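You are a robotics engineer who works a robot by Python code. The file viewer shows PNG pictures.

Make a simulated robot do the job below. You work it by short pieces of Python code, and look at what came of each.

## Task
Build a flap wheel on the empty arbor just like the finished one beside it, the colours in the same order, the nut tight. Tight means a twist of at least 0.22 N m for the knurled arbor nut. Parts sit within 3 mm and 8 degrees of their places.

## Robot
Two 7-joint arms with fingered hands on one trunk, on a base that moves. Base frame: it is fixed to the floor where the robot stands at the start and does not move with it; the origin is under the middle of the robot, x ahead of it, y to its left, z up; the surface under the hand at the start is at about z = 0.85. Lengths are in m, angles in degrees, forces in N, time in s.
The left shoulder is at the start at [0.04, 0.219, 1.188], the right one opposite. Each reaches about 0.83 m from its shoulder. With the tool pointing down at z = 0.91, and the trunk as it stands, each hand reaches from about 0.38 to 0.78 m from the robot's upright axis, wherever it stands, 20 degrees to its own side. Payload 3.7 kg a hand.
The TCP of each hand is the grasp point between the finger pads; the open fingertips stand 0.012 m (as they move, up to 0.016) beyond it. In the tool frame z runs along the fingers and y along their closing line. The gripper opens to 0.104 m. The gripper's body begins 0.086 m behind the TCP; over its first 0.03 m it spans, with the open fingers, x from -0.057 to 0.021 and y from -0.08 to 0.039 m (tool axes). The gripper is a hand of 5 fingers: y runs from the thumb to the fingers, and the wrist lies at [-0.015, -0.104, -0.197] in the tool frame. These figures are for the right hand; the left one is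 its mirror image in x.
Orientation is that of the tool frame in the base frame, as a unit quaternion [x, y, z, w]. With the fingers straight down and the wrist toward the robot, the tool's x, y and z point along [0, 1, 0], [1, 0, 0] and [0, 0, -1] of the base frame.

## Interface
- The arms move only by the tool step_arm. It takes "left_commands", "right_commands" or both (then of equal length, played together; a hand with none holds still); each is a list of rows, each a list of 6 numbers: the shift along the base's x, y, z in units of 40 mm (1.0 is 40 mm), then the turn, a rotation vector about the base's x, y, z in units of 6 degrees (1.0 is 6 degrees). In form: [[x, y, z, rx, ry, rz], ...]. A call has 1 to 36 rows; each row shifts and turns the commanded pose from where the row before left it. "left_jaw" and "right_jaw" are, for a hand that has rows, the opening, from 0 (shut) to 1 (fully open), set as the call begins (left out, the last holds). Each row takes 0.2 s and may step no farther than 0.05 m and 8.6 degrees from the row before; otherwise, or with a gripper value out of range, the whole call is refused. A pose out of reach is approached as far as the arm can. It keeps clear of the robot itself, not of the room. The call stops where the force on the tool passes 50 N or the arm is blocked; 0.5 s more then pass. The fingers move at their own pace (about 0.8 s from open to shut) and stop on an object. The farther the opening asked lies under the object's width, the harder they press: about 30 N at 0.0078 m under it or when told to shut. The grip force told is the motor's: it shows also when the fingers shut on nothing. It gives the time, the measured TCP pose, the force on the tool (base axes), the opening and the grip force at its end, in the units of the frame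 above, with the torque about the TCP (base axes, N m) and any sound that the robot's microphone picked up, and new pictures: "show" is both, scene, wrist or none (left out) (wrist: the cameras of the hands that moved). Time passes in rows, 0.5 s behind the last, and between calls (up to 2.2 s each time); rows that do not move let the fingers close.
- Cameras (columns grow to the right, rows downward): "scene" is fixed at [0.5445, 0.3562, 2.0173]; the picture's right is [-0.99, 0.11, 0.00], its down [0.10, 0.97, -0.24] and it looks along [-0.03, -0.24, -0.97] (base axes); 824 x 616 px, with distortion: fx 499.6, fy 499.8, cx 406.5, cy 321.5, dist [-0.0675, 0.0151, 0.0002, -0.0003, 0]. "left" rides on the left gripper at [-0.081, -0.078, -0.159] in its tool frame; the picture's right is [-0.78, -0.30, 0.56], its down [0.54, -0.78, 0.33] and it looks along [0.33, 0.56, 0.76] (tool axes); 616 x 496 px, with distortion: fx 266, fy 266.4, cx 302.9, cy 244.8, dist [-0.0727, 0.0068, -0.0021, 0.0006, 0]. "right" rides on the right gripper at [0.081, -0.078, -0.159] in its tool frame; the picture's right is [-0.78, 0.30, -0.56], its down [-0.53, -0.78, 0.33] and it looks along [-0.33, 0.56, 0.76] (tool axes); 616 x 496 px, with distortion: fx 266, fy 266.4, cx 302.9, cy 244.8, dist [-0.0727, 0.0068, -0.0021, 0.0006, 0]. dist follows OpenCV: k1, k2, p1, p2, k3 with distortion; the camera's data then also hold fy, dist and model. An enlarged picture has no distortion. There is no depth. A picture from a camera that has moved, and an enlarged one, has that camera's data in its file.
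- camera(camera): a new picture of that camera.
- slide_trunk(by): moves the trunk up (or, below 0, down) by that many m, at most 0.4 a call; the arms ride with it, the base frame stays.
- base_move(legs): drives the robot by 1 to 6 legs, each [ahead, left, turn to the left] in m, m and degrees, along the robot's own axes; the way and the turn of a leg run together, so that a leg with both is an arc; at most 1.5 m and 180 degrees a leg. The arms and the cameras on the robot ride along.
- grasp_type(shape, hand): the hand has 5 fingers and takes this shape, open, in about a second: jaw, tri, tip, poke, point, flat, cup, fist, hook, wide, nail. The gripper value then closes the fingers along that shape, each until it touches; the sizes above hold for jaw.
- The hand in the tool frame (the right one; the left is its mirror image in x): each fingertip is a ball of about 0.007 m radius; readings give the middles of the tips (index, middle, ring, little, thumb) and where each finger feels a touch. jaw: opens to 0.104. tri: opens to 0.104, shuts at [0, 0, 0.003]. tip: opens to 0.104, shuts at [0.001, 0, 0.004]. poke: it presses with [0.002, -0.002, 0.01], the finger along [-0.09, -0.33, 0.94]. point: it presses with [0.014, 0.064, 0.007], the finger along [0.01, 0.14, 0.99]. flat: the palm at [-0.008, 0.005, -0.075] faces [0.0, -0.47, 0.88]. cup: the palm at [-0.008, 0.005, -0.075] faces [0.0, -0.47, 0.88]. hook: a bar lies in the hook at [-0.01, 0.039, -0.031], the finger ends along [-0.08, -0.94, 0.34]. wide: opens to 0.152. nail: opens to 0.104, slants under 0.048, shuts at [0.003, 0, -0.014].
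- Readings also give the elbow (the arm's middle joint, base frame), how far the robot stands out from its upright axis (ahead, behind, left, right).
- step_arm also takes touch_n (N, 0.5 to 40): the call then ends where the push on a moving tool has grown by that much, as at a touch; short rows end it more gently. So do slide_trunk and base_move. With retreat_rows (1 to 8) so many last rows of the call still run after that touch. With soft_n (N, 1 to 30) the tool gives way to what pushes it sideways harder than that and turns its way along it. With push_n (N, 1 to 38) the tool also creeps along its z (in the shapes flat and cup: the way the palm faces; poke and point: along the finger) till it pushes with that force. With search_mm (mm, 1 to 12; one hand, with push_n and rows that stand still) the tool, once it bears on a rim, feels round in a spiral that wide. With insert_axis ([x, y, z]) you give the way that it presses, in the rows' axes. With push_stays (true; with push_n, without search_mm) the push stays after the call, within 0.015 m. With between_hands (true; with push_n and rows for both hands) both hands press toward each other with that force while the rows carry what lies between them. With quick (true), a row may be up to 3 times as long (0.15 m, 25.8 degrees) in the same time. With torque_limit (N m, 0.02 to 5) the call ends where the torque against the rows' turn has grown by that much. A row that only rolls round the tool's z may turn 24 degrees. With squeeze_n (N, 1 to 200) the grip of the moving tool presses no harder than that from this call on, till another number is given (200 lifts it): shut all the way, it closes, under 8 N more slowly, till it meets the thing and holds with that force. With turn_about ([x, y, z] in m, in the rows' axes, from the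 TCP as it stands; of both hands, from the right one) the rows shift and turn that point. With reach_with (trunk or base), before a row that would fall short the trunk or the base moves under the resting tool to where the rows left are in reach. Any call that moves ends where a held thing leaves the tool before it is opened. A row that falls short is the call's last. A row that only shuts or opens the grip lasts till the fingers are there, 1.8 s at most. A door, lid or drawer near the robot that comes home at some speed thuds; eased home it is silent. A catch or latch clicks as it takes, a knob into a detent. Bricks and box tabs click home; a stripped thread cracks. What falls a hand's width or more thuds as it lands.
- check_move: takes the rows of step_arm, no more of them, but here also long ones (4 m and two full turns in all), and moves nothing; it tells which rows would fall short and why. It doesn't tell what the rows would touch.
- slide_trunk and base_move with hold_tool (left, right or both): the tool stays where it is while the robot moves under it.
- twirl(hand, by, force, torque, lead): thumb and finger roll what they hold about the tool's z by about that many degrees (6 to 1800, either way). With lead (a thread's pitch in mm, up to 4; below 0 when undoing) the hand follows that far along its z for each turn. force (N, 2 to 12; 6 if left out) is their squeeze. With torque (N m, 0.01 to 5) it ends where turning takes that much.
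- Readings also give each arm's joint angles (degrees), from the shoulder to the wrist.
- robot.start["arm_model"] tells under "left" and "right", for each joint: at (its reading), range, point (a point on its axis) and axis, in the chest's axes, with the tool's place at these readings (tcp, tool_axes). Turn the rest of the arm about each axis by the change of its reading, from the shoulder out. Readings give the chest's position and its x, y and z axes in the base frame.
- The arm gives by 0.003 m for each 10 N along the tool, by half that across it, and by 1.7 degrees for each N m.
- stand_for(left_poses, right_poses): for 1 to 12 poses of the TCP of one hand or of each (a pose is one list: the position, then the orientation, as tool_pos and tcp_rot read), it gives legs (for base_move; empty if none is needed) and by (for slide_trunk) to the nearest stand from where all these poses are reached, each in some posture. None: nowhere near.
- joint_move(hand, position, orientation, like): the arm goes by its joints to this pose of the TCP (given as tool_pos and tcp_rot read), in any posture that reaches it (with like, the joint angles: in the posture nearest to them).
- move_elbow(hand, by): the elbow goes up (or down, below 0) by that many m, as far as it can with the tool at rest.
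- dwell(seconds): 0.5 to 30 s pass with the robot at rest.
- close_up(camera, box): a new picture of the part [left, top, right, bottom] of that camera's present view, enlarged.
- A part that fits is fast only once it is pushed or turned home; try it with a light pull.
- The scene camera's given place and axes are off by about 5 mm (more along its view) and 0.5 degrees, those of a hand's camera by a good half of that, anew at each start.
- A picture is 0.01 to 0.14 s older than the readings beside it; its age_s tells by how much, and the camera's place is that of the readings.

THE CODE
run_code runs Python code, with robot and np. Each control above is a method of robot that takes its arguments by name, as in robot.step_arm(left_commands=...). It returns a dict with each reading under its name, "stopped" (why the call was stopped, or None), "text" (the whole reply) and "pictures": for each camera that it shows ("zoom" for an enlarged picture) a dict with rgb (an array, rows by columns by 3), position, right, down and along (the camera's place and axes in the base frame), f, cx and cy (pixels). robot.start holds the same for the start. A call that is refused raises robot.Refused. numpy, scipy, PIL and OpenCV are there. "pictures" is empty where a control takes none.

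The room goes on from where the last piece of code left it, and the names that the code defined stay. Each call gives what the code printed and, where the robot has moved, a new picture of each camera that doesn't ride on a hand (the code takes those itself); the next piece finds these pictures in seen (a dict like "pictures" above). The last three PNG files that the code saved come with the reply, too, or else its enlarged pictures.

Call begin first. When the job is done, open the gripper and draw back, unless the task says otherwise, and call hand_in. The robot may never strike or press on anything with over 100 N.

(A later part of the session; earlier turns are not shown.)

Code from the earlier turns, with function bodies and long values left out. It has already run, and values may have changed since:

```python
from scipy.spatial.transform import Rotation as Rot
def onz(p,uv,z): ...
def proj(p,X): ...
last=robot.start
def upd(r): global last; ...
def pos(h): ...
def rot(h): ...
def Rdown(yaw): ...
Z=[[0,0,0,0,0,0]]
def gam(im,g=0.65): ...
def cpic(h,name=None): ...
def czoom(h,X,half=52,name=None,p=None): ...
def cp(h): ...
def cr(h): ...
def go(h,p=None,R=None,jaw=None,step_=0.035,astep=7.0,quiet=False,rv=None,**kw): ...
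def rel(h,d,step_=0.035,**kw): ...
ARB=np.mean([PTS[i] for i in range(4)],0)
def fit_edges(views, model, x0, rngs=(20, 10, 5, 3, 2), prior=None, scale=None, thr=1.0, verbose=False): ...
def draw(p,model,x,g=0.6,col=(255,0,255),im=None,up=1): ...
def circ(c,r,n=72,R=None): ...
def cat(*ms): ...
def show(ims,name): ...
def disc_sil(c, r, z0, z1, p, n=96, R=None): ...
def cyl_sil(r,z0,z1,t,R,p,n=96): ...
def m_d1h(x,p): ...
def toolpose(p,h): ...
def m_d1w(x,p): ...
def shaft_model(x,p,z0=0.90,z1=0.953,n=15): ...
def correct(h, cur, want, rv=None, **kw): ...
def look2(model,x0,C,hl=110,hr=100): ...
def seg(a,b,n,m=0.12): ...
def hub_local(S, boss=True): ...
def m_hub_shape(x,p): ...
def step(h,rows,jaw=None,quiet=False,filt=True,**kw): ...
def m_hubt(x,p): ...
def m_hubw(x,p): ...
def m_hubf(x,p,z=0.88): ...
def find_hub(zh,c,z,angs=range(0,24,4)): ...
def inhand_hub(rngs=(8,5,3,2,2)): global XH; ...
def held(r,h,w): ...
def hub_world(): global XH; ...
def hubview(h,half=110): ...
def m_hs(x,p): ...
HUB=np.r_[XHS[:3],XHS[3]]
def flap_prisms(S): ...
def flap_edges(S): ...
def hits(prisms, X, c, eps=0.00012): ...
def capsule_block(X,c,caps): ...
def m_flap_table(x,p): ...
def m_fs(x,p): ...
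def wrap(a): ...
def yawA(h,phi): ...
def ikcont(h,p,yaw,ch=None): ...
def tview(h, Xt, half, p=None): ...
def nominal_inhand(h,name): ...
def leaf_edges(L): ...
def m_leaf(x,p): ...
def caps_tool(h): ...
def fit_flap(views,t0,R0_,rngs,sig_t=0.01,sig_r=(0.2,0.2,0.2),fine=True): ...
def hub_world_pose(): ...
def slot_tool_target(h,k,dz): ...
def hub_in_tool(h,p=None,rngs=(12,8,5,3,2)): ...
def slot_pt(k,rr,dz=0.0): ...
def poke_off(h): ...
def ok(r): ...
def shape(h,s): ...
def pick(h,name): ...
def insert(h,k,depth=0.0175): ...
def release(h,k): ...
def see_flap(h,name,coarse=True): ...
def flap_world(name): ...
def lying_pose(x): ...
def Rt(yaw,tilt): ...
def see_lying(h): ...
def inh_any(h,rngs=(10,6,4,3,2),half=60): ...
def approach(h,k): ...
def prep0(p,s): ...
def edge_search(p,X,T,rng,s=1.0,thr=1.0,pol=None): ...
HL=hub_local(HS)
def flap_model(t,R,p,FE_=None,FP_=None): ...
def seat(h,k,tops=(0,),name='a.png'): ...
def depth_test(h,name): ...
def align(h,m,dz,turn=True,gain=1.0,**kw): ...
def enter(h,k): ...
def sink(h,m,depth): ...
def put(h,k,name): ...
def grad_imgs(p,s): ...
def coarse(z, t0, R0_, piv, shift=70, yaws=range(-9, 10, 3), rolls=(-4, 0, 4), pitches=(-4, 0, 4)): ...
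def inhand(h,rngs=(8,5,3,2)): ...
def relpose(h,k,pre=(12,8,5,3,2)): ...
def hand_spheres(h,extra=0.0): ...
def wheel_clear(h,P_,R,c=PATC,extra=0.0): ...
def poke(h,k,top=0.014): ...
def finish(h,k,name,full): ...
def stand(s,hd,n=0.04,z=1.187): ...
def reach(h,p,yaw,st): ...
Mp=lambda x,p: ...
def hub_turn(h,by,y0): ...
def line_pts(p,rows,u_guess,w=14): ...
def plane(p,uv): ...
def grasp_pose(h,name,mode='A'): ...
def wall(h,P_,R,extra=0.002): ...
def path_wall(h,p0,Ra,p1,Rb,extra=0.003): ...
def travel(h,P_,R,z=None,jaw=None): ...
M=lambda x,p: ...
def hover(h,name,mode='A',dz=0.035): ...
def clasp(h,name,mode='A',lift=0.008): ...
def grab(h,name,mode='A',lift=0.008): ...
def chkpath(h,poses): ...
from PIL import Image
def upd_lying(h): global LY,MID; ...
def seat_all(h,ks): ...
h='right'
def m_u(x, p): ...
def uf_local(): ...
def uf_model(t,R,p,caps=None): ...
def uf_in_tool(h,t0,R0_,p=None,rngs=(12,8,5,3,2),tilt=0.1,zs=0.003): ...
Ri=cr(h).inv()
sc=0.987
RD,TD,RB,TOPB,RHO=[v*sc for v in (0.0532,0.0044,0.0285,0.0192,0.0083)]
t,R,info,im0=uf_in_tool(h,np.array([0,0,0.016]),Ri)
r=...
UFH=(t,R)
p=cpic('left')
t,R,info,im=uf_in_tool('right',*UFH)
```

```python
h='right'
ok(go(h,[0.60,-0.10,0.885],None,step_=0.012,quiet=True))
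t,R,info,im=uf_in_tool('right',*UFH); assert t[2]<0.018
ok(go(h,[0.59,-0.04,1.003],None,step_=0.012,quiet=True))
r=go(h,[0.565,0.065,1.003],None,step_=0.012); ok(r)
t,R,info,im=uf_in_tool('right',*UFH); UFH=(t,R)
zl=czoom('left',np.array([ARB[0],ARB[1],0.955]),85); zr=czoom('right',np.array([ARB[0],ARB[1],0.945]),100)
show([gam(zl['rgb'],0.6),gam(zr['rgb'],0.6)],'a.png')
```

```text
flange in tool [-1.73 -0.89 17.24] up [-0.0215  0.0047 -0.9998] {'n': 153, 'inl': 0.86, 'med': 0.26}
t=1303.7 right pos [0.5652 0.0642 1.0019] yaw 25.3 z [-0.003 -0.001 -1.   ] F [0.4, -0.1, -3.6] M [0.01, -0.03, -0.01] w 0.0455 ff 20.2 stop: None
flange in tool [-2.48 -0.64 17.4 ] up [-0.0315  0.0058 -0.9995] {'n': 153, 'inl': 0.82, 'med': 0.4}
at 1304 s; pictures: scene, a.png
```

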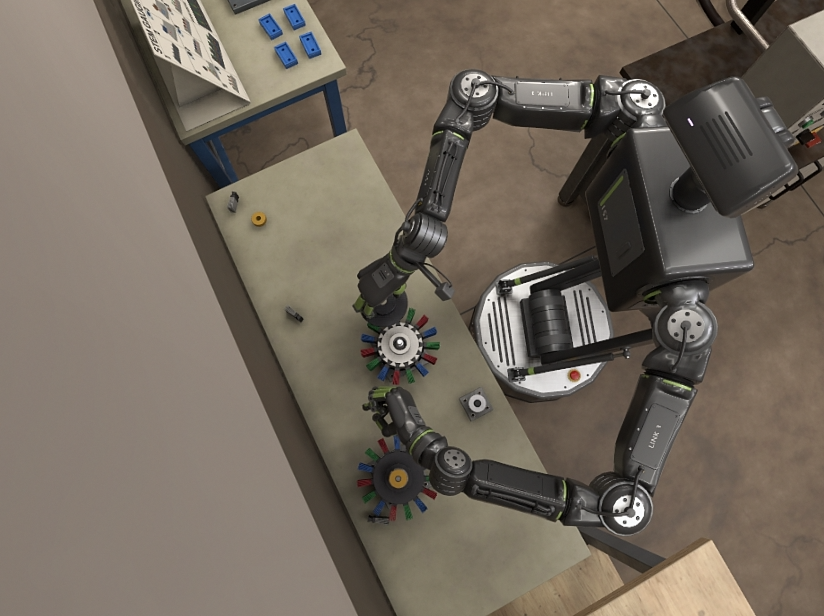

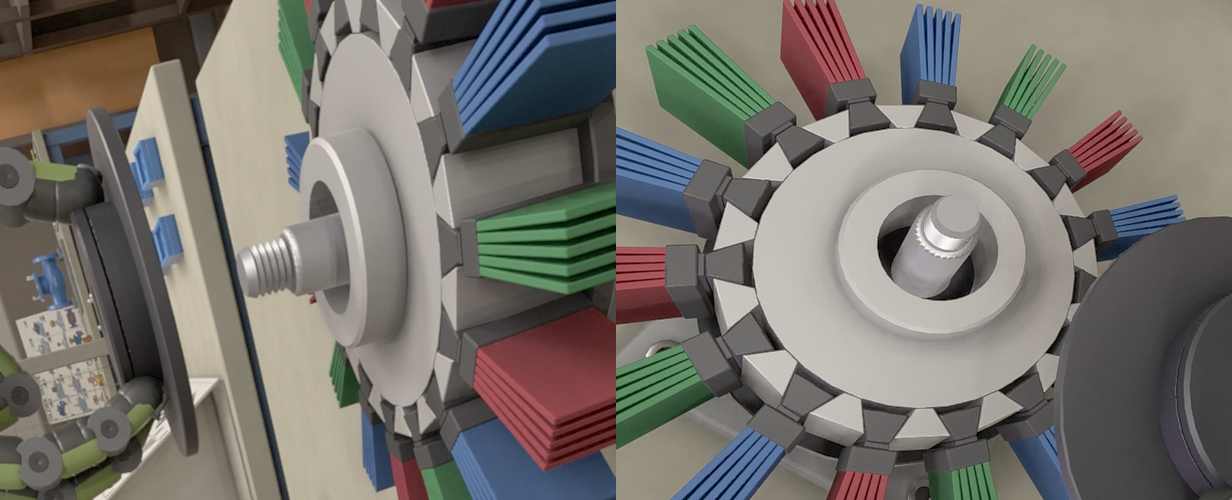

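```python
def ngon(r,n=24): a=np.arange(n)*2*np.pi/n; return np.c_[np.cos(a),np.sin(a)]*r
def caps_world(h):
    return [(cr(h).apply(a)+cp(h),cr(h).apply(b)+cp(h),r) for a,b,r in caps_tool(h)]
SH=np.array([ARB[0],ARB[1],0.971,0.0048])
def shaft_pts(s,p):
    A=circ([s[0],s[1],s[2]],s[3],32); B=shaft_model([s[0],s[1],0.008],p,0.949,0.957,8); return cat(A,B)
def blockers(X,c,part,tf,Rf,hand=True):
    b=np.zeros(len(X),bool); th=HUB[:3]
    if part!='hubboss': b|=hits([(ngon(0.0243),-0.001,0.012)],X-th,c-th)&(X[:,2]<th[2]+0.0115)
    if part!='shaft': b|=hits([(ngon(0.0088),0,0.024),(ngon(0.0066),0.02,0.036)],X-th,c-th)
    if tf is not None and part!='flange':
        b|=hits([(ngon(RD+0.001),-0.0005,TD+0.0005),(ngon(RB+0.001),0,TOPB+0.0005)],Rf.inv().apply(X-tf),Rf.inv().apply(c-tf))
    if hand: b|=capsule_block(X,c,caps_world('right'))
    return b
def joint(tf,Rf,shaft=False,rngs=(12,8,5,3,2),hl=85,name='a.png',fitflange=True):
    mid=(tf+[0,0,0.008]+HUB[:3])/2
    V=[czoom('left',mid,hl),czoom('right',mid,112)]
    if shaft: V=[czoom('left',np.array([ARB[0],ARB[1],0.955]),85),czoom('right',np.array([ARB[0],ARB[1],0.945]),100)]
    for i,v in enumerate(V): v['vi']=i
    def fl(x): return tf+x[7:10],Rot.from_rotvec([x[10],x[11],0])*Rf
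    def parts(x,p):
        d=x[3*p['vi']:3*p['vi']+3]; q=dict(position=p['position']+d); Rh=Rot.from_euler('z',HUB[3]+x[6])
        out={'hub':(Rh.apply(HL[0])+HUB[:3],Rh.apply(HL[1]))}
        if shaft: out['shaft']=shaft_pts(SH+x[12:16],q)
        if fitflange: out['flange']=uf_model(*fl(x),q)[:2]
        return out,d
    x0=np.zeros(16)
    for v in V:
        o,_=parts(x0,v); vis=[]
        for k,(X,T) in o.items():
            b=blockers(X,v['position'],k,tf,Rf)
            if k=='flange': b|=hits([(ngon(RB+0.0005),0.005,TOPB-0.0012)],Rf.inv().apply(X-tf),Rf.inv().apply(v['position']-tf))&(np.arange(len(X))<96)
            u=proj(v,X); b|=(u[:,0]<3)|(u[:,0]>612)|(u[:,1]<3)|(u[:,1]>v['rgb'].shape[0]-4)
            vis.append(~b)
        v['vis']=np.concatenate(vis)
    def M(x,p):
        o,d=parts(x,p); X,T=cat(*o.values()); return X-d,T,p['vis']
    pr=lambda x:np.r_[x[:6]/0.002,x[6]/0.1,x[7:10]/0.004,x[10:12]/0.1,x[12:16]/0.002]
    x,info=fit_edges(V,M,x0,rngs=rngs,prior=pr,scale=[0.001]*6+[0.02]+[0.001]*3+[0.02]*2+[0.001]*4)
    t,R=fl(x); hole=t+R.apply([0,0,TOPB-0.004])
    print('cams',(x[:6]*1000).round(1),'hub %.1f'%np.degrees(HUB[3]+x[6]),'flange bottom %.4f'%t[2],'off',((t-SH[:3])[:2]*1000).round(2),'hole off',((hole-SH[:3])[:2]*1000).round(2),'up',R.apply([0,0,1]).round(4),info)
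    if shaft: print('shaft',(SH+x[12:16])*1000)
    show([draw(v,M,x,g=0.5) for v in V],name); return t,R,x
def uf_world(): t,R=UFH; return cp('right')+cr('right').apply(t),cr('right')*R
tf,Rf,x=joint(*uf_world(),shaft=True,fitflange=True)
```

```text
cams [ 1.2  2.1 -0.3  1.6  1.1 -0.9] hub 77.9 flange bottom 0.9852 off [ 27.73 -82.27] hole off [ 27.94 -82.28] up [ 0.0145 -0.0006  0.9999] {'n': 834, 'inl': 0.86, 'med': 0.26}
shaft [538.8723 146.763  971.2036   4.9203]
at 1304 s; pictures: a.png
```

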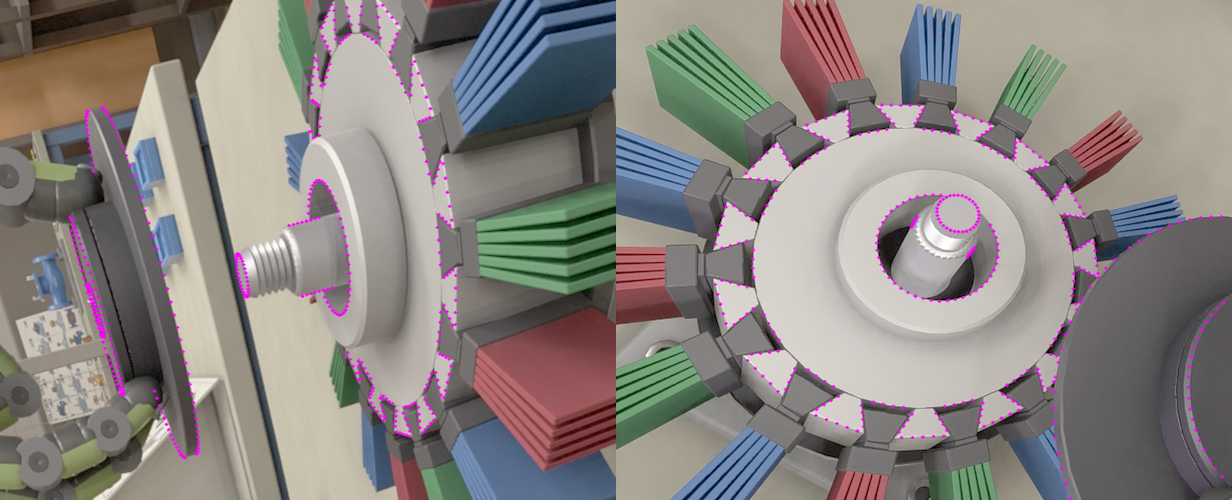

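```python
SH=SH+x[12:16]
def tilt_rv(R): u=R.apply([0,0,1]); return np.cross(u,[0,0,1])
def uf_to(tf,Rf,z,gain=1.0,level=True,**kw):
    # move the flange so that its hole is on the shaft and its bottom at z; returns the predicted pose
    rv=tilt_rv(Rf)*(1 if level else 0); hole=tf+Rf.apply([0,0,0.01]); want=np.array([*(hole[:2]+gain*(SH[:2]-hole[:2])),z+0.01])
    p0=cp('right').copy(); Ra=cr('right'); r=correct('right',hole,want,rv,filt=False,**kw)
    dR=cr('right')*Ra.inv(); return r,cp('right')+dR.apply(tf-p0),dR*Rf
r,tf,Rf=uf_to(tf,Rf,0.985,step_=0.012,touch_n=5); ok(r)
tf,Rf,x=joint(tf,Rf)
r,tf,Rf=uf_to(tf,Rf,0.962,step_=0.004,touch_n=3); ok(r)
tf,Rf,x=joint(tf,Rf)
```

```text
t=1307.9 right pos [0.5382 0.1452 1.0035] yaw 25.3 z [ 0.015  0.005 -1.   ] F [1.1, 0.3, -3.1] M [0.0, 0.0, 0.01] w 0.0451 ff 20.3 stop: None
cams [ 1.2  1.9 -0.5  1.4  0.5 -1. ] hub 78.0 flange bottom 0.9850 off [ 0.33 -1.45] hole off [ 0.69 -1.82] up [ 0.0247 -0.0247  0.9994] {'n': 628, 'inl': 0.71, 'med': 0.45}
t=1310.3 right pos [0.5386 0.1497 0.9809] yaw 25.3 z [ 0.037 -0.021 -0.999] F [-0.1, 0.5, -4.3] M [0.0, -0.03, 0.02] w 0.0453 ff 19.7 stop: None
cams [ 1.3  1.4 -0.6 -0.3  0.2 -1. ] hub 77.9 flange bottom 0.9633 off [0.11 3.12] hole off [0.   2.65] up [-0.0073 -0.0313  0.9995] {'n': 571, 'inl': 0.76, 'med': 0.4}
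at 1310 s; pictures: scene, a.png
```

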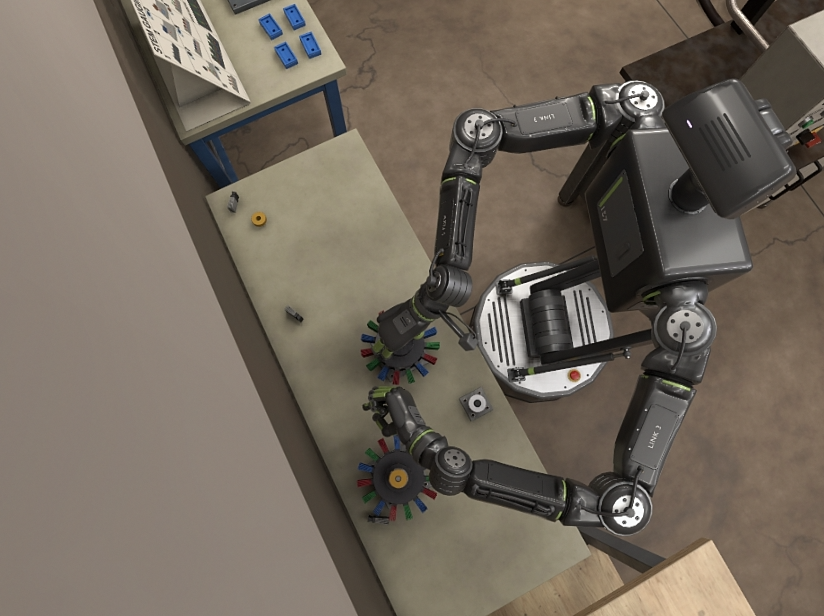

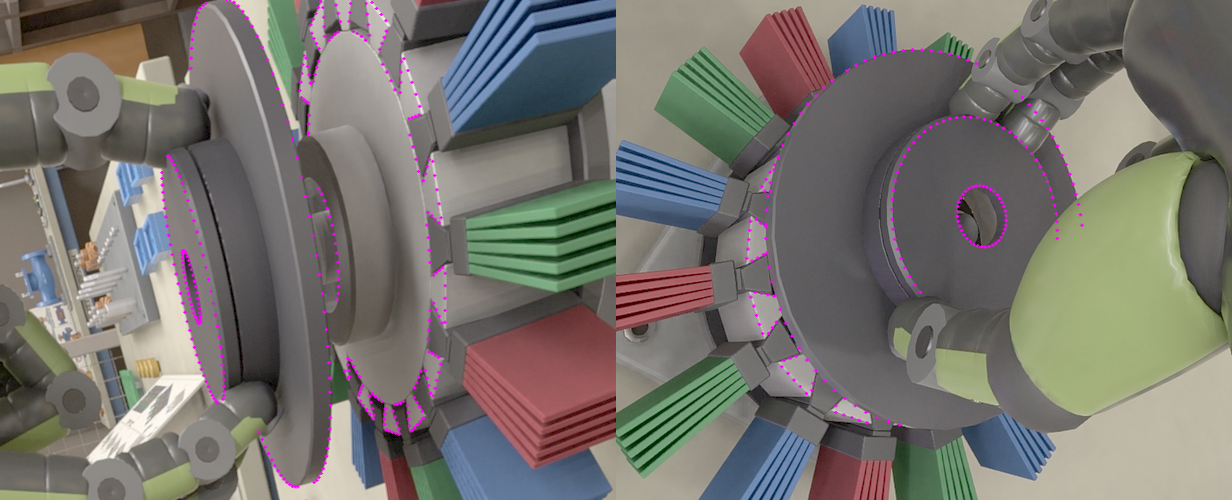

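```python
t,R,info,im=uf_in_tool('right',*UFH); print(last.get('right_touch'),last['right_fingertips'])
print('joint->tool',(cr(h).inv().apply(tf-cp(h))*1000).round(2),(cr(h).inv()*Rf).apply([0,0,1]).round(4))
tf2,Rf2,x=joint(tf,Rf,rngs=(5,3,2,2),name='b.png'); show([im],'a.png')
```

```text
flange in tool [-0.87 -0.86 17.84] up [-0.0646  0.0035 -0.9979] {'n': 153, 'inl': 0.84, 'med': 0.31}
[[0.0065, 0.0253, 0.0036], [-0.0076, 0.0267, 0.0032], None, None, [0.0006, -0.0278, 0.0027]] [[0.0084, 0.0302, 0.0039], [-0.0088, 0.0324, 0.003], [-0.0255, -0.0035, -0.066], [-0.0365, -0.006, -0.0701], [0.0011, -0.0316, 0.0034]]
joint->tool [-0.67  1.04 16.17] [-0.064   0.0047 -0.9979]
cams [ 1.3  1.5 -0.6 -0.3  0.2 -0.9] hub 78.0 flange bottom 0.9632 off [0.25 3.06] hole off [0.11 2.63] up [-0.0095 -0.029   0.9995] {'n': 584, 'inl': 0.76, 'med': 0.46}
at 1310 s; pictures: b.png, a.png
```

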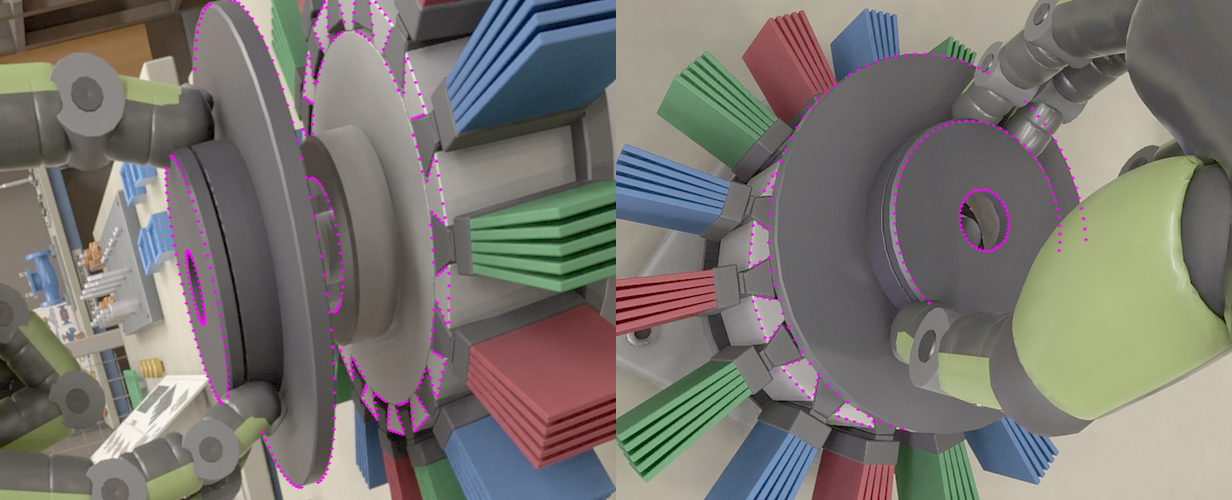

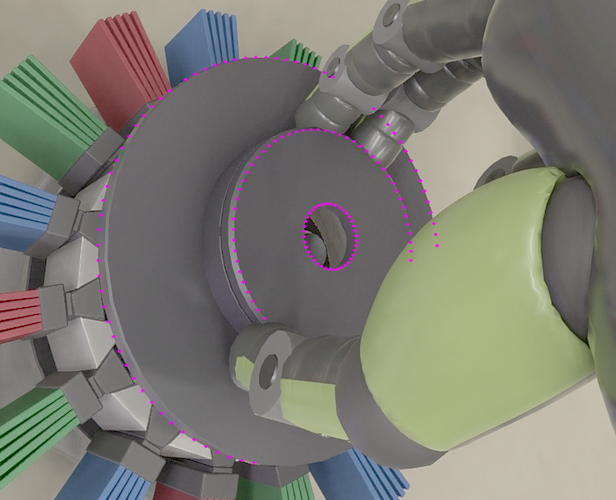

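```python
r,tf,Rf=uf_to(tf2,Rf2,0.959,gain=0.85,step_=0.003,touch_n=3); ok(r)
tf,Rf,x=joint(tf,Rf,rngs=(8,5,3,2))
if np.linalg.norm((tf+Rf.apply([0,0,0.015]))[:2]-SH[:2])<0.0017:
    r,tf,Rf=uf_to(tf,Rf,0.951,gain=0.7,step_=0.002,touch_n=2.5)
    tf,Rf,x=joint(tf,Rf,rngs=(8,5,3,2))
```

```text
t=1311.1 right pos [0.5384 0.1479 0.9771] yaw 25.2 z [ 0.031 -0.048 -0.998] F [-0.2, -0.4, -3.1] M [0.02, -0.01, -0.02] w 0.0453 ff 19.9 stop: None
cams [ 1.4  1.3 -0.7  0.6  0.6 -0.8] hub 77.8 flange bottom 0.9593 off [ 0.43 -0.36] hole off [ 0.51 -0.25] up [0.005 0.007 1.   ] {'n': 533, 'inl': 0.77, 'med': 0.45}
t=1313.0 right pos [0.5365 0.1478 0.9674] yaw 25.3 z [ 0.031 -0.048 -0.998] F [-0.4, 0.5, -3.3] M [0.04, -0.02, 0.0] w 0.0455 ff 20.0 stop: None
cams [ 1.3  1.5 -0.6 -1.3  1.8  3.9] hub 77.8 flange bottom 0.9507 off [0.58 0.8 ] hole off [0.27 0.79] up [-0.0203 -0.001   0.9998] {'n': 468, 'inl': 0.53, 'med': 0.53}
at 1313 s; pictures: scene, a.png
```

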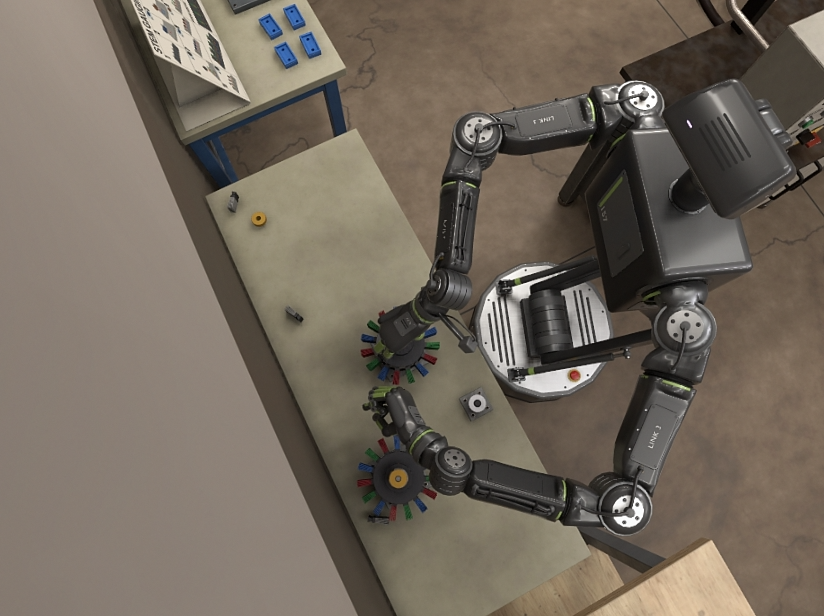

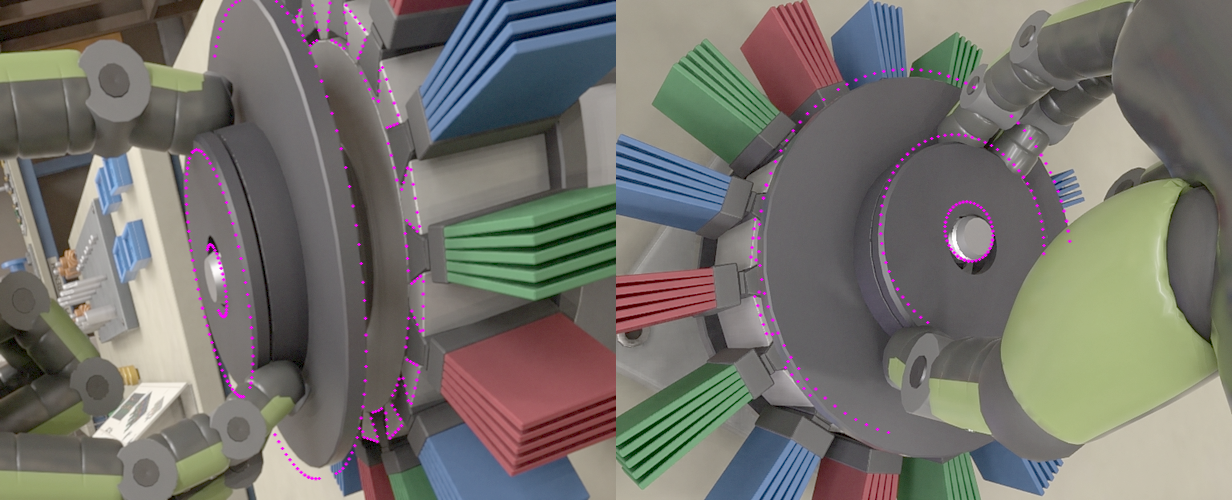

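```python
def joint2(tf,Rf,rngs=(16,12,8,5,3,2),name='a.png',dl=(0.0013,0.0014,-0.0006)):
    mid=tf+[0,0,0.008]
    V=[czoom('left',mid,85),czoom('right',mid,108)]
    for i,v in enumerate(V): v['vi']=i
    def fl(x): return tf+x[6:9],Rot.from_rotvec([x[9],x[10],0])*Rf
    def parts(x,p):
        d=x[3*p['vi']:3*p['vi']+3]; q=dict(position=p['position']+d); Rh=Rot.from_euler('z',HUB[3])
        out={'top':circ(SH[:3],SH[3],48),'flange':uf_model(*fl(x),q)[:2]}
        if p['vi']==0: out['hub']=(Rh.apply(HL[0])+HUB[:3],Rh.apply(HL[1]))
        return out,d
    x0=np.zeros(11); x0[:3]=dl; x0[5]=-0.0008
    # first guess of the right camera's shift from the bright thread top
    for v in V:
        o,_=parts(x0,v); vis=[]
        for k,(X,T) in o.items():
            b=blockers(X,v['position'],k,tf,Rf) if k!='top' else np.zeros(len(X),bool)
            if k=='flange':
                b=capsule_block(X,v['position'],caps_world('right'))|hits([(ngon(RB+0.0005),0.005,TOPB-0.0012)],Rf.inv().apply(X-tf),Rf.inv().apply(v['position']-tf))&(np.arange(len(X))<96)
                b|=hits([(ngon(0.0066),0,SH[2]-HUB[2])],X-[SH[0],SH[1],HUB[2]],v['position']-[SH[0],SH[1],HUB[2]])
            u=proj(v,X); b|=(u[:,0]<3)|(u[:,0]>612)|(u[:,1]<3)|(u[:,1]>v['rgb'].shape[0]-4)
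            vis.append(~b)
        v['vis']=np.concatenate(vis)
    def M(x,p):
        o,d=parts(x,p); X,T=cat(*o.values()); return X-d,T,p['vis']
    pr=lambda x:np.r_[(x[:3]-dl)/0.0007,x[3:5]/0.002,(x[5]+0.0008)/0.0005,x[6:9]/0.004,x[9:11]/0.1]
    x,info=fit_edges(V,M,x0,rngs=rngs,prior=pr,scale=[0.001]*9+[0.02]*2)
    t,R=fl(x); hole=t+R.apply([0,0,TOPB-0.004])
    print('cams',(x[:6]*1000).round(1),'flange bottom %.4f'%t[2],'off',((t-SH[:3])[:2]*1000).round(2),'hole off',((hole-SH[:3])[:2]*1000).round(2),'up',R.apply([0,0,1]).round(4),info)
    show([draw(v,M,x,g=0.5) for v in V],name); return t,R,x
t,R,info,im=uf_in_tool('right',t,R); UFH=(t,R)
tf,Rf=uf_world(); tf=pos(h)+rot(h).apply(t)
tf,Rf,x=joint2(tf,Rf)
```

```text
flange in tool [-1.81 -0.79 17.57] up [-0.0209 -0.0207 -0.9996] {'n': 155, 'inl': 0.61, 'med': 0.45}
cams [ 1.3  1.6 -0.5  1.2  2.  -0.6] flange bottom 0.9503 off [-1.22 -1.09] hole off [-1.22 -1.03] up [0.0002 0.0041 1.    ] {'n': 502, 'inl': 0.82, 'med': 0.4}
at 1313 s; pictures: a.png
```

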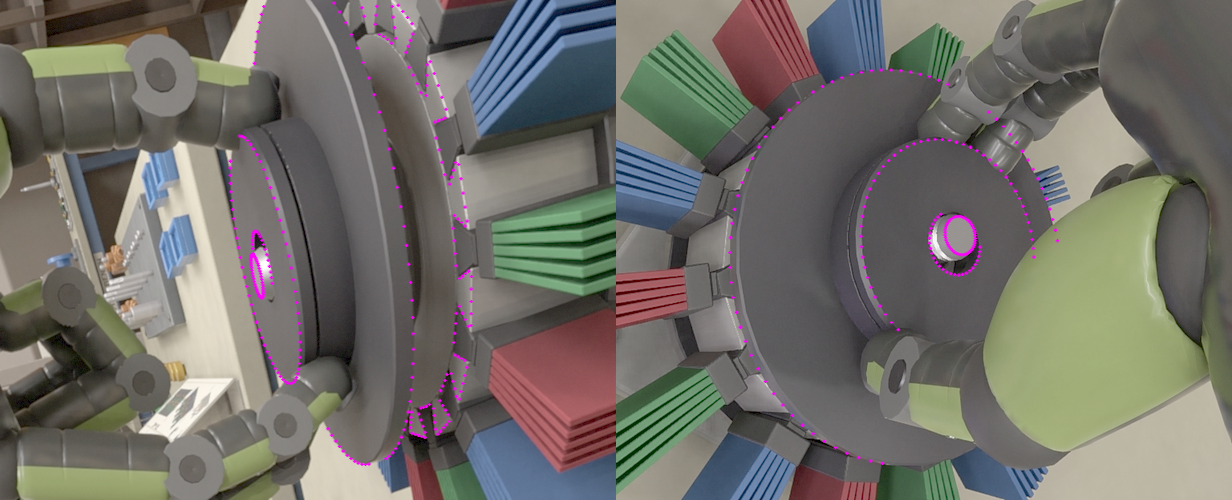

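```python
for it in range(3):
    r,tf,Rf=uf_to(tf,Rf,0.949,gain=0.7,level=False,step_=0.002,touch_n=2.5)
    tf,Rf,x=joint2(tf,Rf,rngs=(12,8,5,3,2))
    if np.linalg.norm((tf+Rf.apply([0,0,0.015]))[:2]-SH[:2])<0.0006 or r['stopped']: break
```

```text
t=1313.5 right pos [0.5378 0.1467 0.9665] yaw 25.2 z [ 0.031 -0.048 -0.998] F [-0.6, -0.3, -3.9] M [0.02, 0.02, -0.02] w 0.0455 ff 19.9 stop: None
cams [ 1.3  1.7 -0.5  1.6  0.9 -0. ] flange bottom 0.9495 off [ 0.33 -1.29] hole off [ 0.34 -1.26] up [0.0008 0.0021 1.    ] {'n': 509, 'inl': 0.8, 'med': 0.38}
t=1314.1 right pos [0.538  0.1497 0.9661] yaw 25.3 z [ 0.031 -0.048 -0.998] F [-0.7, -0.4, -4.5] M [0.02, -0.01, 0.02] w 0.0455 ff 20.0 stop: None
cams [ 1.2  1.9 -0.5  0.5  1.7 -1.3] flange bottom 0.9483 off [-0.03  1.03] hole off [-0.02  1.01] up [ 0.0008 -0.0016  1.    ] {'n': 511, 'inl': 0.8, 'med': 0.34}
t=1314.7 right pos [0.5379 0.1481 0.9662] yaw 25.2 z [ 0.031 -0.048 -0.998] F [0.3, 0.0, -4.2] M [0.02, 0.0, 0.01] w 0.0455 ff 20.3 stop: None
cams [ 1.2  1.9 -0.4  0.7  0.9 -0.4] flange bottom 0.9486 off [ 0.03 -0.18] hole off [ 0.03 -0.16] up [-0.0004  0.0016  1.    ] {'n': 512, 'inl': 0.79, 'med': 0.41}
at 1315 s; pictures: scene, a.png
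```

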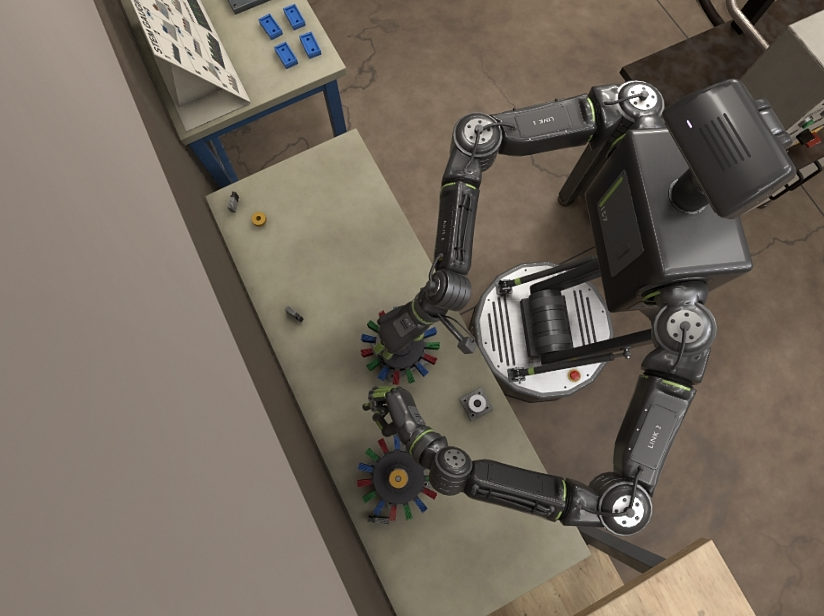

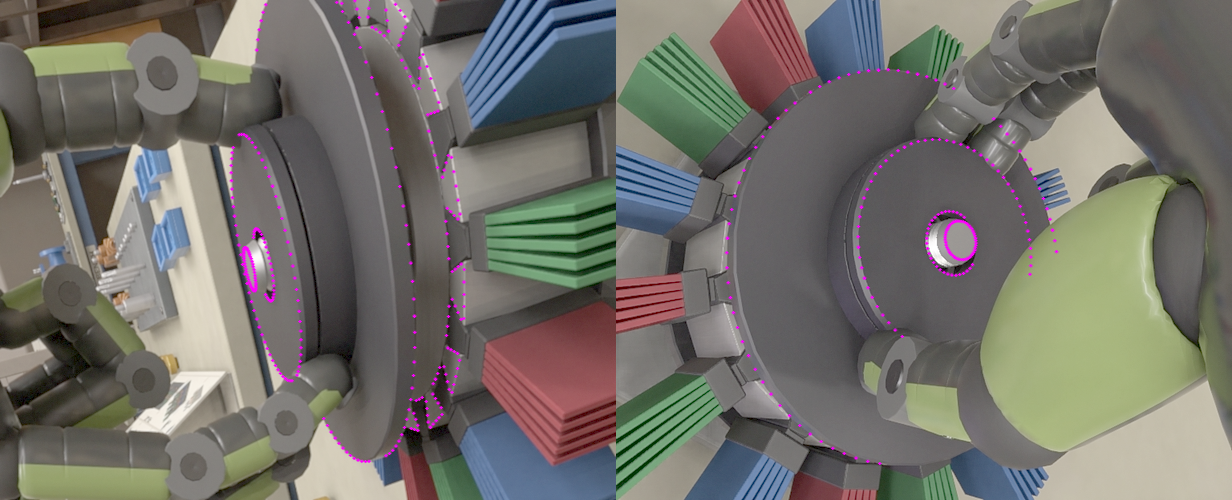

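```python
p0=cp(h).copy()
r=rel(h,[0,0,-0.016],step_=0.001,touch_n=6,filt=False)
tf=tf+cp(h)-p0; tf[2]=max(tf[2],0.936)
tf,Rf,x=joint2(tf,Rf,rngs=(12,8,5,3,2))
```

```text
t=1318.7 right pos [0.5367 0.1481 0.9544] yaw 25.3 z [ 0.029 -0.051 -0.998] F [-0.5, -1.1, -2.1] M [0.01, 0.0, 0.02] w 0.0455 ff 20.0 stop: stopped in row 16 (right hand): the force on the tool changed by as much as was asked; the commanded pose now lies on the row's line, as far along as the tool got
cams [ 1.5  1.1 -0.6  1.8  2.2 -0.5] flange bottom 0.9366 off [ 0.02 -0.29] hole off [-0.   -0.27] up [-0.0016  0.0012  1.    ] {'n': 384, 'inl': 0.78, 'med': 0.28}
at 1319 s; pictures: scene, a.png
```

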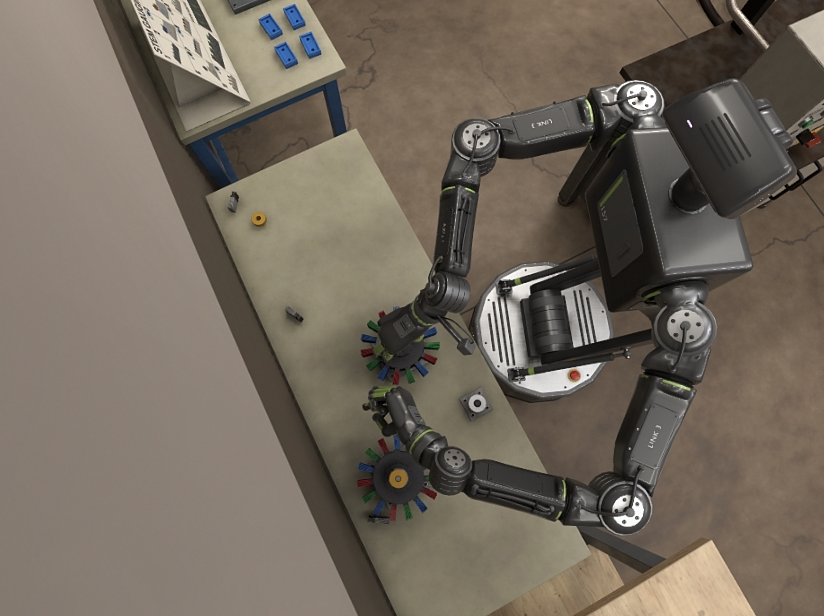

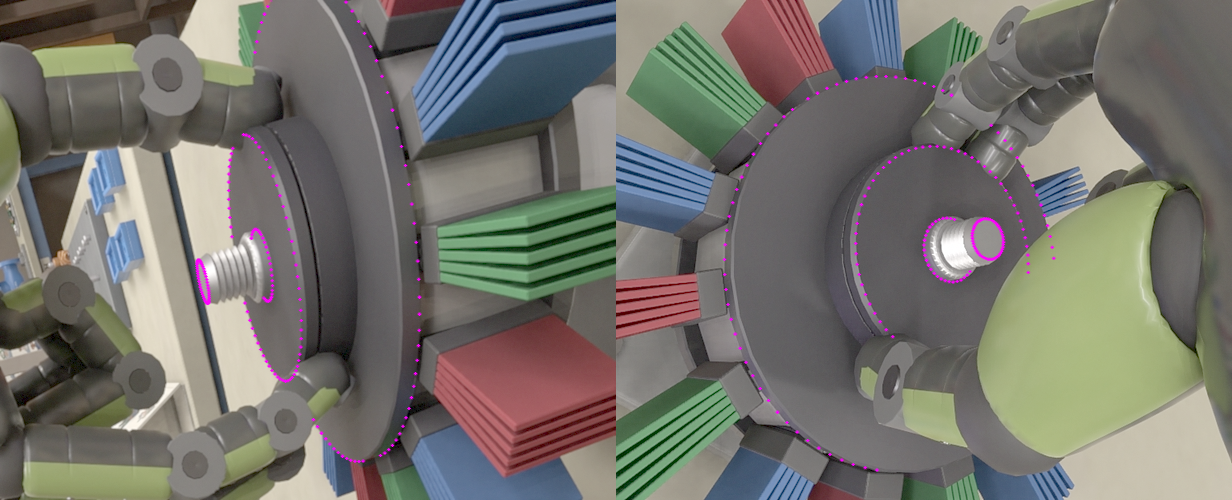

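```python
r=step(h,Z*6,push_n=6)
r=step(h,Z*5,jaw=0.68); print(r.get('right_touch'))
ok(rel(h,[0,0,0.03],step_=0.006,touch_n=4,quiet=True))
tf,Rf,x=joint2(tf,Rf,rngs=(8,5,3,2))
```

```text
t=1320.0 right pos [0.5366 0.148  0.954 ] yaw 25.4 z [ 0.033 -0.049 -0.998] F [0.4, 0.7, 2.6] M [-0.02, 0.01, 0.01] w 0.0455 ff 19.9 stop: None
t=1322.7 right pos [0.5367 0.1484 0.9543] yaw 25.3 z [ 0.032 -0.051 -0.998] F [-0.1, -0.2, 0.7] M [0.02, -0.02, 0.0] w 0.0703 ff 0.1 stop: None
None
cams [ 1.5  1.3 -0.5  0.7  1.3 -0.1] flange bottom 0.9366 off [ 0.16 -0.54] hole off [ 0.11 -0.46] up [-0.003   0.0051  1.    ] {'n': 430, 'inl': 0.77, 'med': 0.36}
at 1324 s; pictures: scene, a.png
```

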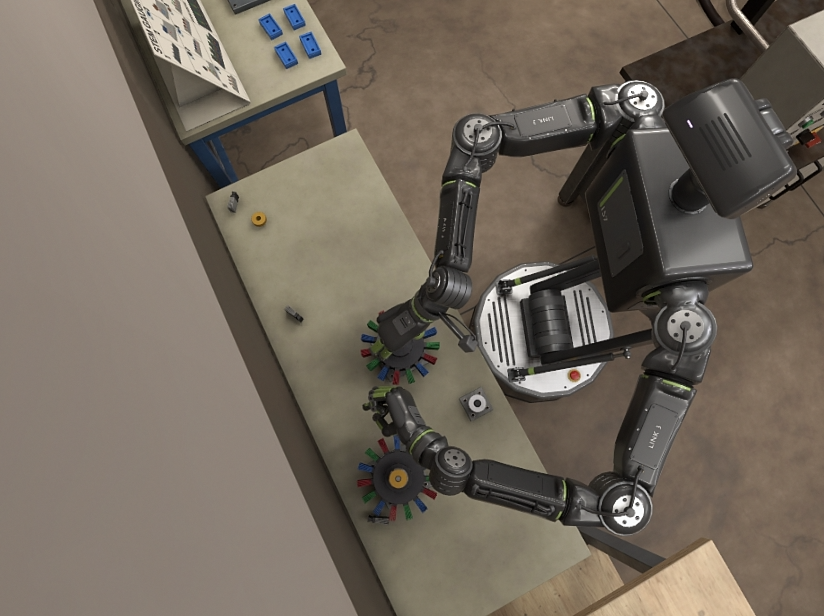

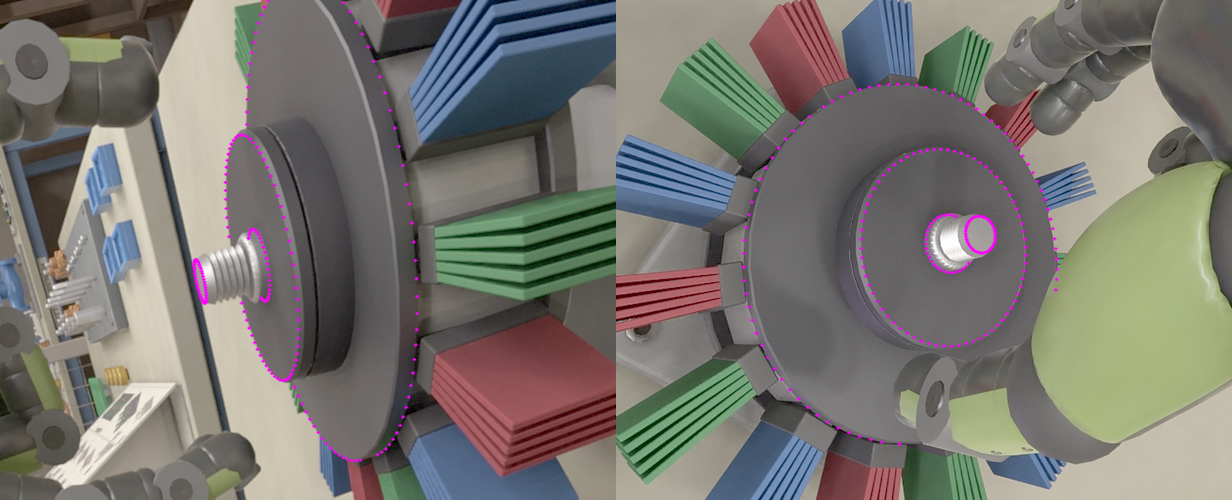

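```python
ok(go('right',[*cp('right')[:2],1.03],Rdown(25),quiet=True))
ok(go('right',[0.55,-0.08,1.05],Rdown(25),quiet=True))
for P_,R_ in [([0.617,0.28,1.06],Rt(-100,60)),([0.58,0.29,1.08],Rt(-100,20)),([0.45,0.33,1.06],Rdown(-20))]:
    ok(go('left',P_,R_,quiet=True))
ok(go('left',[0.41,0.36,0.96],Rdown(-10),quiet=True))
WC=np.array([0.375,0.285,0.865]); WV=[]
z=czoom('left',WC,70,'a.png'); WV.append(z)
ok(go('left',[0.38,0.42,0.95],Rt(-60,55),quiet=True)); print(cpic('left')['position'])
z=czoom('left',WC,60,'b.png'); WV.append(z)
```

```text
[0.1927 0.3969 0.9735]
at 1337 s; pictures: scene, a.png, b.png
```

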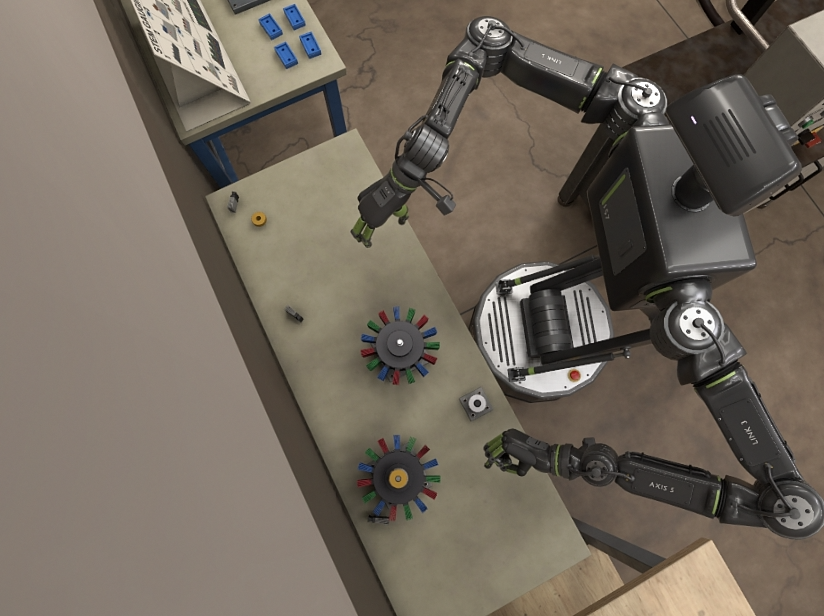

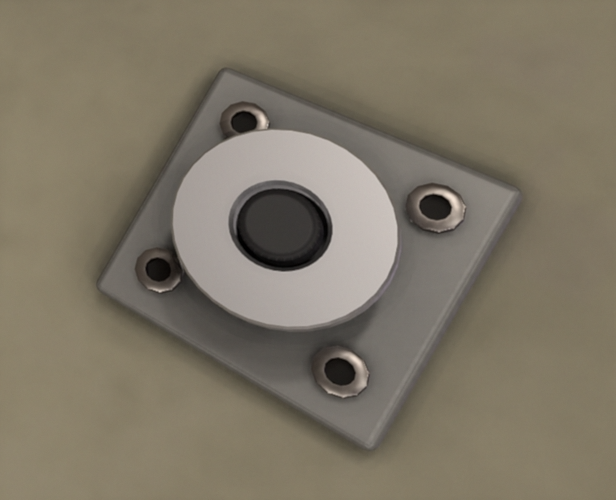

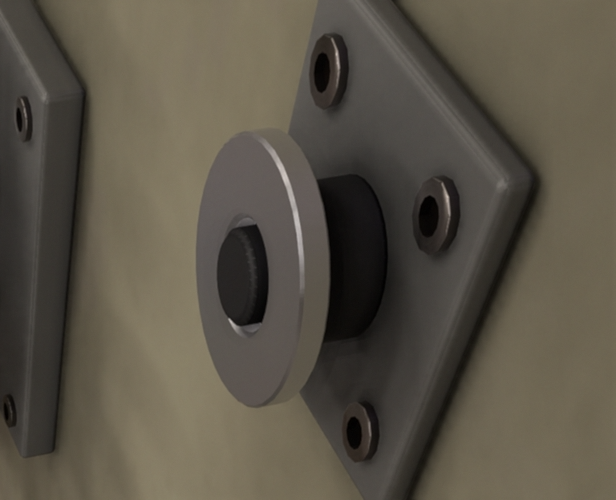

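```python
def m_w(x,p):
    i=p['vi']; c=x[:2]+(x[6:8] if i>0 else 0); zt=x[2]+(x[8] if i>0 else 0)
    A=disc_sil(c,x[3],zt-x[4]+0.0002,zt-0.0002,p,72); B=circ([c[0],c[1],zt],x[5],40); Cc=circ([c[0],c[1],zt-0.0002],x[3]-0.0003,72)
    nrm=(Cc[0]-[c[0],c[1],zt])/x[3]; near=(nrm*(p['position']-Cc[0])).sum(1)>0.03
    M=cat(A,B,Cc); v=np.ones(len(M[0]),bool); v[112:]=near&(i==1)
    return M[0],M[1],v
for i,z in enumerate(WV): z['vi']=i
for zz in (0.868,0.871,0.874): print(onz(WV[0],(281,225),zz), onz(WV[1],(246,273),zz))
```

```text
[0.3779 0.2845 0.868 ] [0.3869 0.2784 0.868 ]
[0.3773 0.2846 0.871 ] [0.3814 0.2818 0.871 ]
[0.3767 0.2847 0.874 ] [0.3759 0.2851 0.874 ]
at 1337 s; pictures: none, as the robot has not moved
```

```python
x0=np.r_[0.3767,0.2848,0.8738,0.02,0.0045,0.0088,0,0,0]
x,info=fit_edges(WV,m_w,x0,rngs=(14,10,6,4,3,2),prior=lambda x:np.r_[x[6:]/0.0007]); print(x*1000,info)
show([draw(z,m_w,x,g=0.5) for z in WV],'a.png'); WX=x
h='left'
ok(go(h,[0.38,0.38,1.0],Rdown(-20),quiet=True)); shape(h,'tri'); step(h,Z*3,jaw=0.55,quiet=True)
print(chkpath(h,[([WX[0],WX[1],0.95],Rdown(0)),([WX[0],WX[1],0.873],Rdown(0)),([WX[0],WX[1],1.0],Rdown(0)),([SH[0],SH[1],1.0],Rdown(-25)),([SH[0],SH[1],0.96],Rdown(-25))]))
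```

```text
[377.1996 284.9764 873.1302  19.6569   5.1853   9.0691  -1.1024   0.538    1.4534] {'n': 255, 'inl': 0.86, 'med': 0.19}
every row is in reach
left fingertips at the last pose, as now bent (base frame): [[0.567, 0.125, 0.956], [0.575, 0.141, 0.956], [0.543, 0.173, 1.015], [0.547, 0.184, 1.022], [0.506, 0.163, 0.957]]
at 1342 s; pictures: scene, a.png
```

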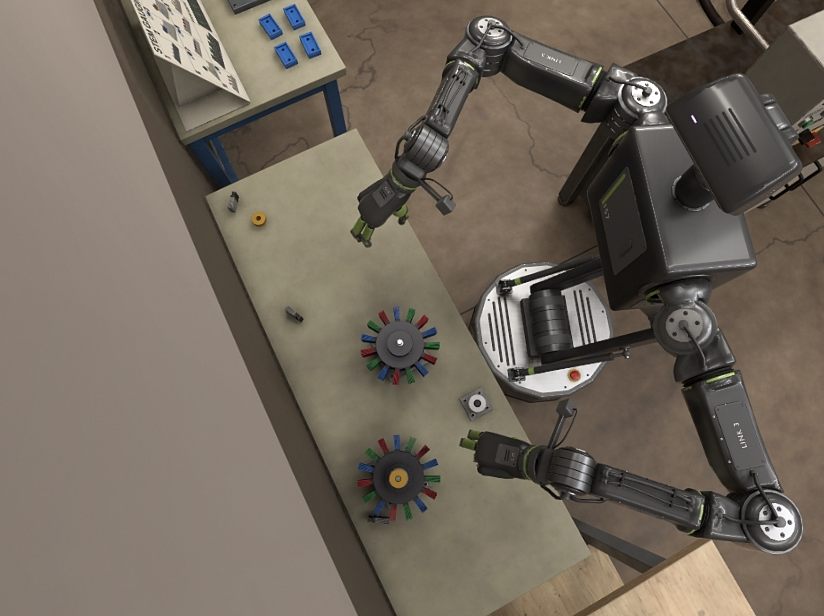

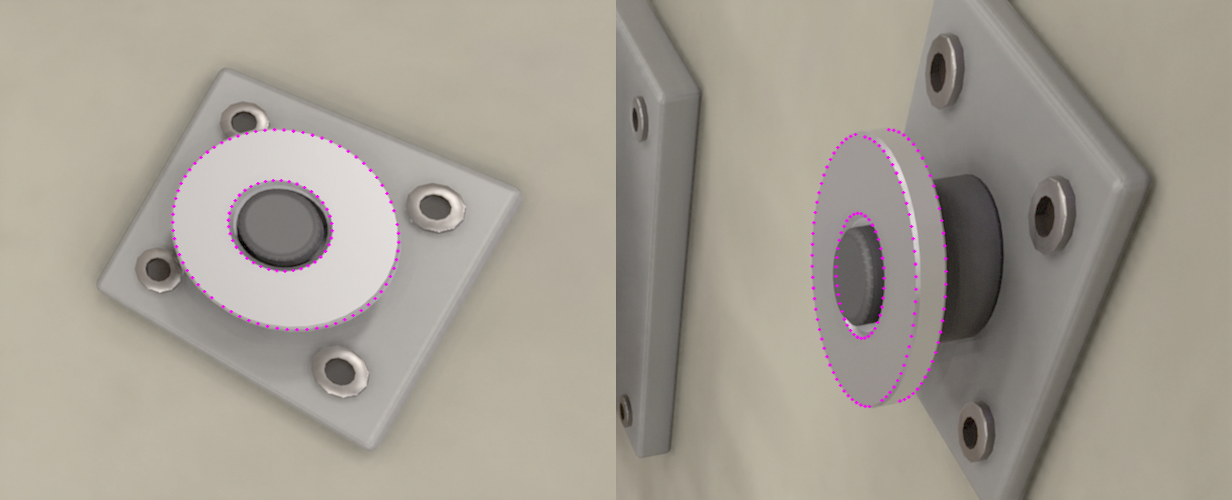

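```python
WR,WT,WH=0.0198,0.005,0.0091
def w_model(t,R,p):
    A=cyl_sil(WR,-WT+0.0002,-0.0002,t,R,p,72); B=circ([0,0,0],WH,40)
    return cat(A,(R.apply(B[0])+t,R.apply(B[1])))
def ring_in_tool(h,mod,t0,R0_,rngs=(16,10,6,4,3,2),tilt=0.1,zs=0.003,half=60,label='washer'):
    z=tview(h,t0,half)
    def pose(x): return t0+x[:3],Rot.from_rotvec([x[3],x[4],0])*R0_
    vis=~capsule_block(mod(t0,R0_,z)[0],z['position'],z['caps'])
    def M(x,p): m=mod(*pose(x),p); return m[0],m[1],vis
    x,info=fit_edges([z],M,np.zeros(5),rngs=rngs,prior=lambda x:np.r_[x[:2]/0.003,x[2]/zs,x[3:5]/tilt],scale=[0.001]*3+[0.02]*2)
    t,R=pose(x); print(label,'in tool',(t*1000).round(2),'up',R.apply([0,0,1]).round(4),info); return t,R,info,draw(z,M,x,g=0.6)
WC=np.array([0.3768,0.2852,0.874])
ok(go(h,[WC[0],WC[1],0.96],Rdown(0),quiet=True)); ok(go(h,[WC[0],WC[1],0.897],Rdown(0),quiet=True,step_=0.012))
Ri=cr(h).inv(); t,R,info,im=ring_in_tool(h,w_model,Ri.apply(WC-cp(h)),Ri,tilt=0.004,zs=0.0007); show([im],'a.png')
ok(rel(h,cr(h).apply([t[0],t[1],0]),quiet=True,filt=False,jaw=0.13)); step(h,Z*3,quiet=True)
print(last['left_fingertips'])
r=rel(h,[0,0,-0.015],step_=0.001,touch_n=2,filt=False); print(r['left_fingertips'],r.get('left_touch'))
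t,R,info,im=ring_in_tool(h,w_model,np.array([0,0,0.012]),Ri,tilt=0.02,zs=0.002); show([im],'b.png')
```

```text
washer in tool [-0.8   0.39 21.25] up [ 0.0046  0.0068 -1.    ] {'n': 112, 'inl': 0.98, 'med': 0.28}
[[-0.0091, 0.0139, 0.0042], [0.0095, 0.0136, 0.0031], [0.0258, -0.007, -0.0547], [0.0359, -0.0084, -0.0619], [0.0003, -0.015, 0.0038]]
t=1350.0 left pos [0.3777 0.2852 0.8881] yaw -0.2 z [ 0.001 -0.004 -1.   ] F [-0.9, -0.1, 1.3] M [-0.02, 0.05, -0.03] w 0.0128 ff 0.1 stop: stopped in row 13 (left hand): the force on the tool changed by as much as was asked; the commanded pose now lies on the row's line, as far along as the tool got
[[-0.0091, 0.0139, 0.0042], [0.0095, 0.0136, 0.0031], [0.0258, -0.007, -0.0547], [0.0359, -0.0084, -0.0619], [0.0003, -0.015, 0.0038]] [[-0.0063, 0.0145, 0.0117], None, None, None, [-0.0035, -0.018, 0.0116]]
washer in tool [ 1.44 -1.67 11.79] up [ 0.009   0.0169 -0.9998] {'n': 70, 'inl': 0.8, 'med': 0.17}
at 1350 s; pictures: scene, a.png, b.png
```

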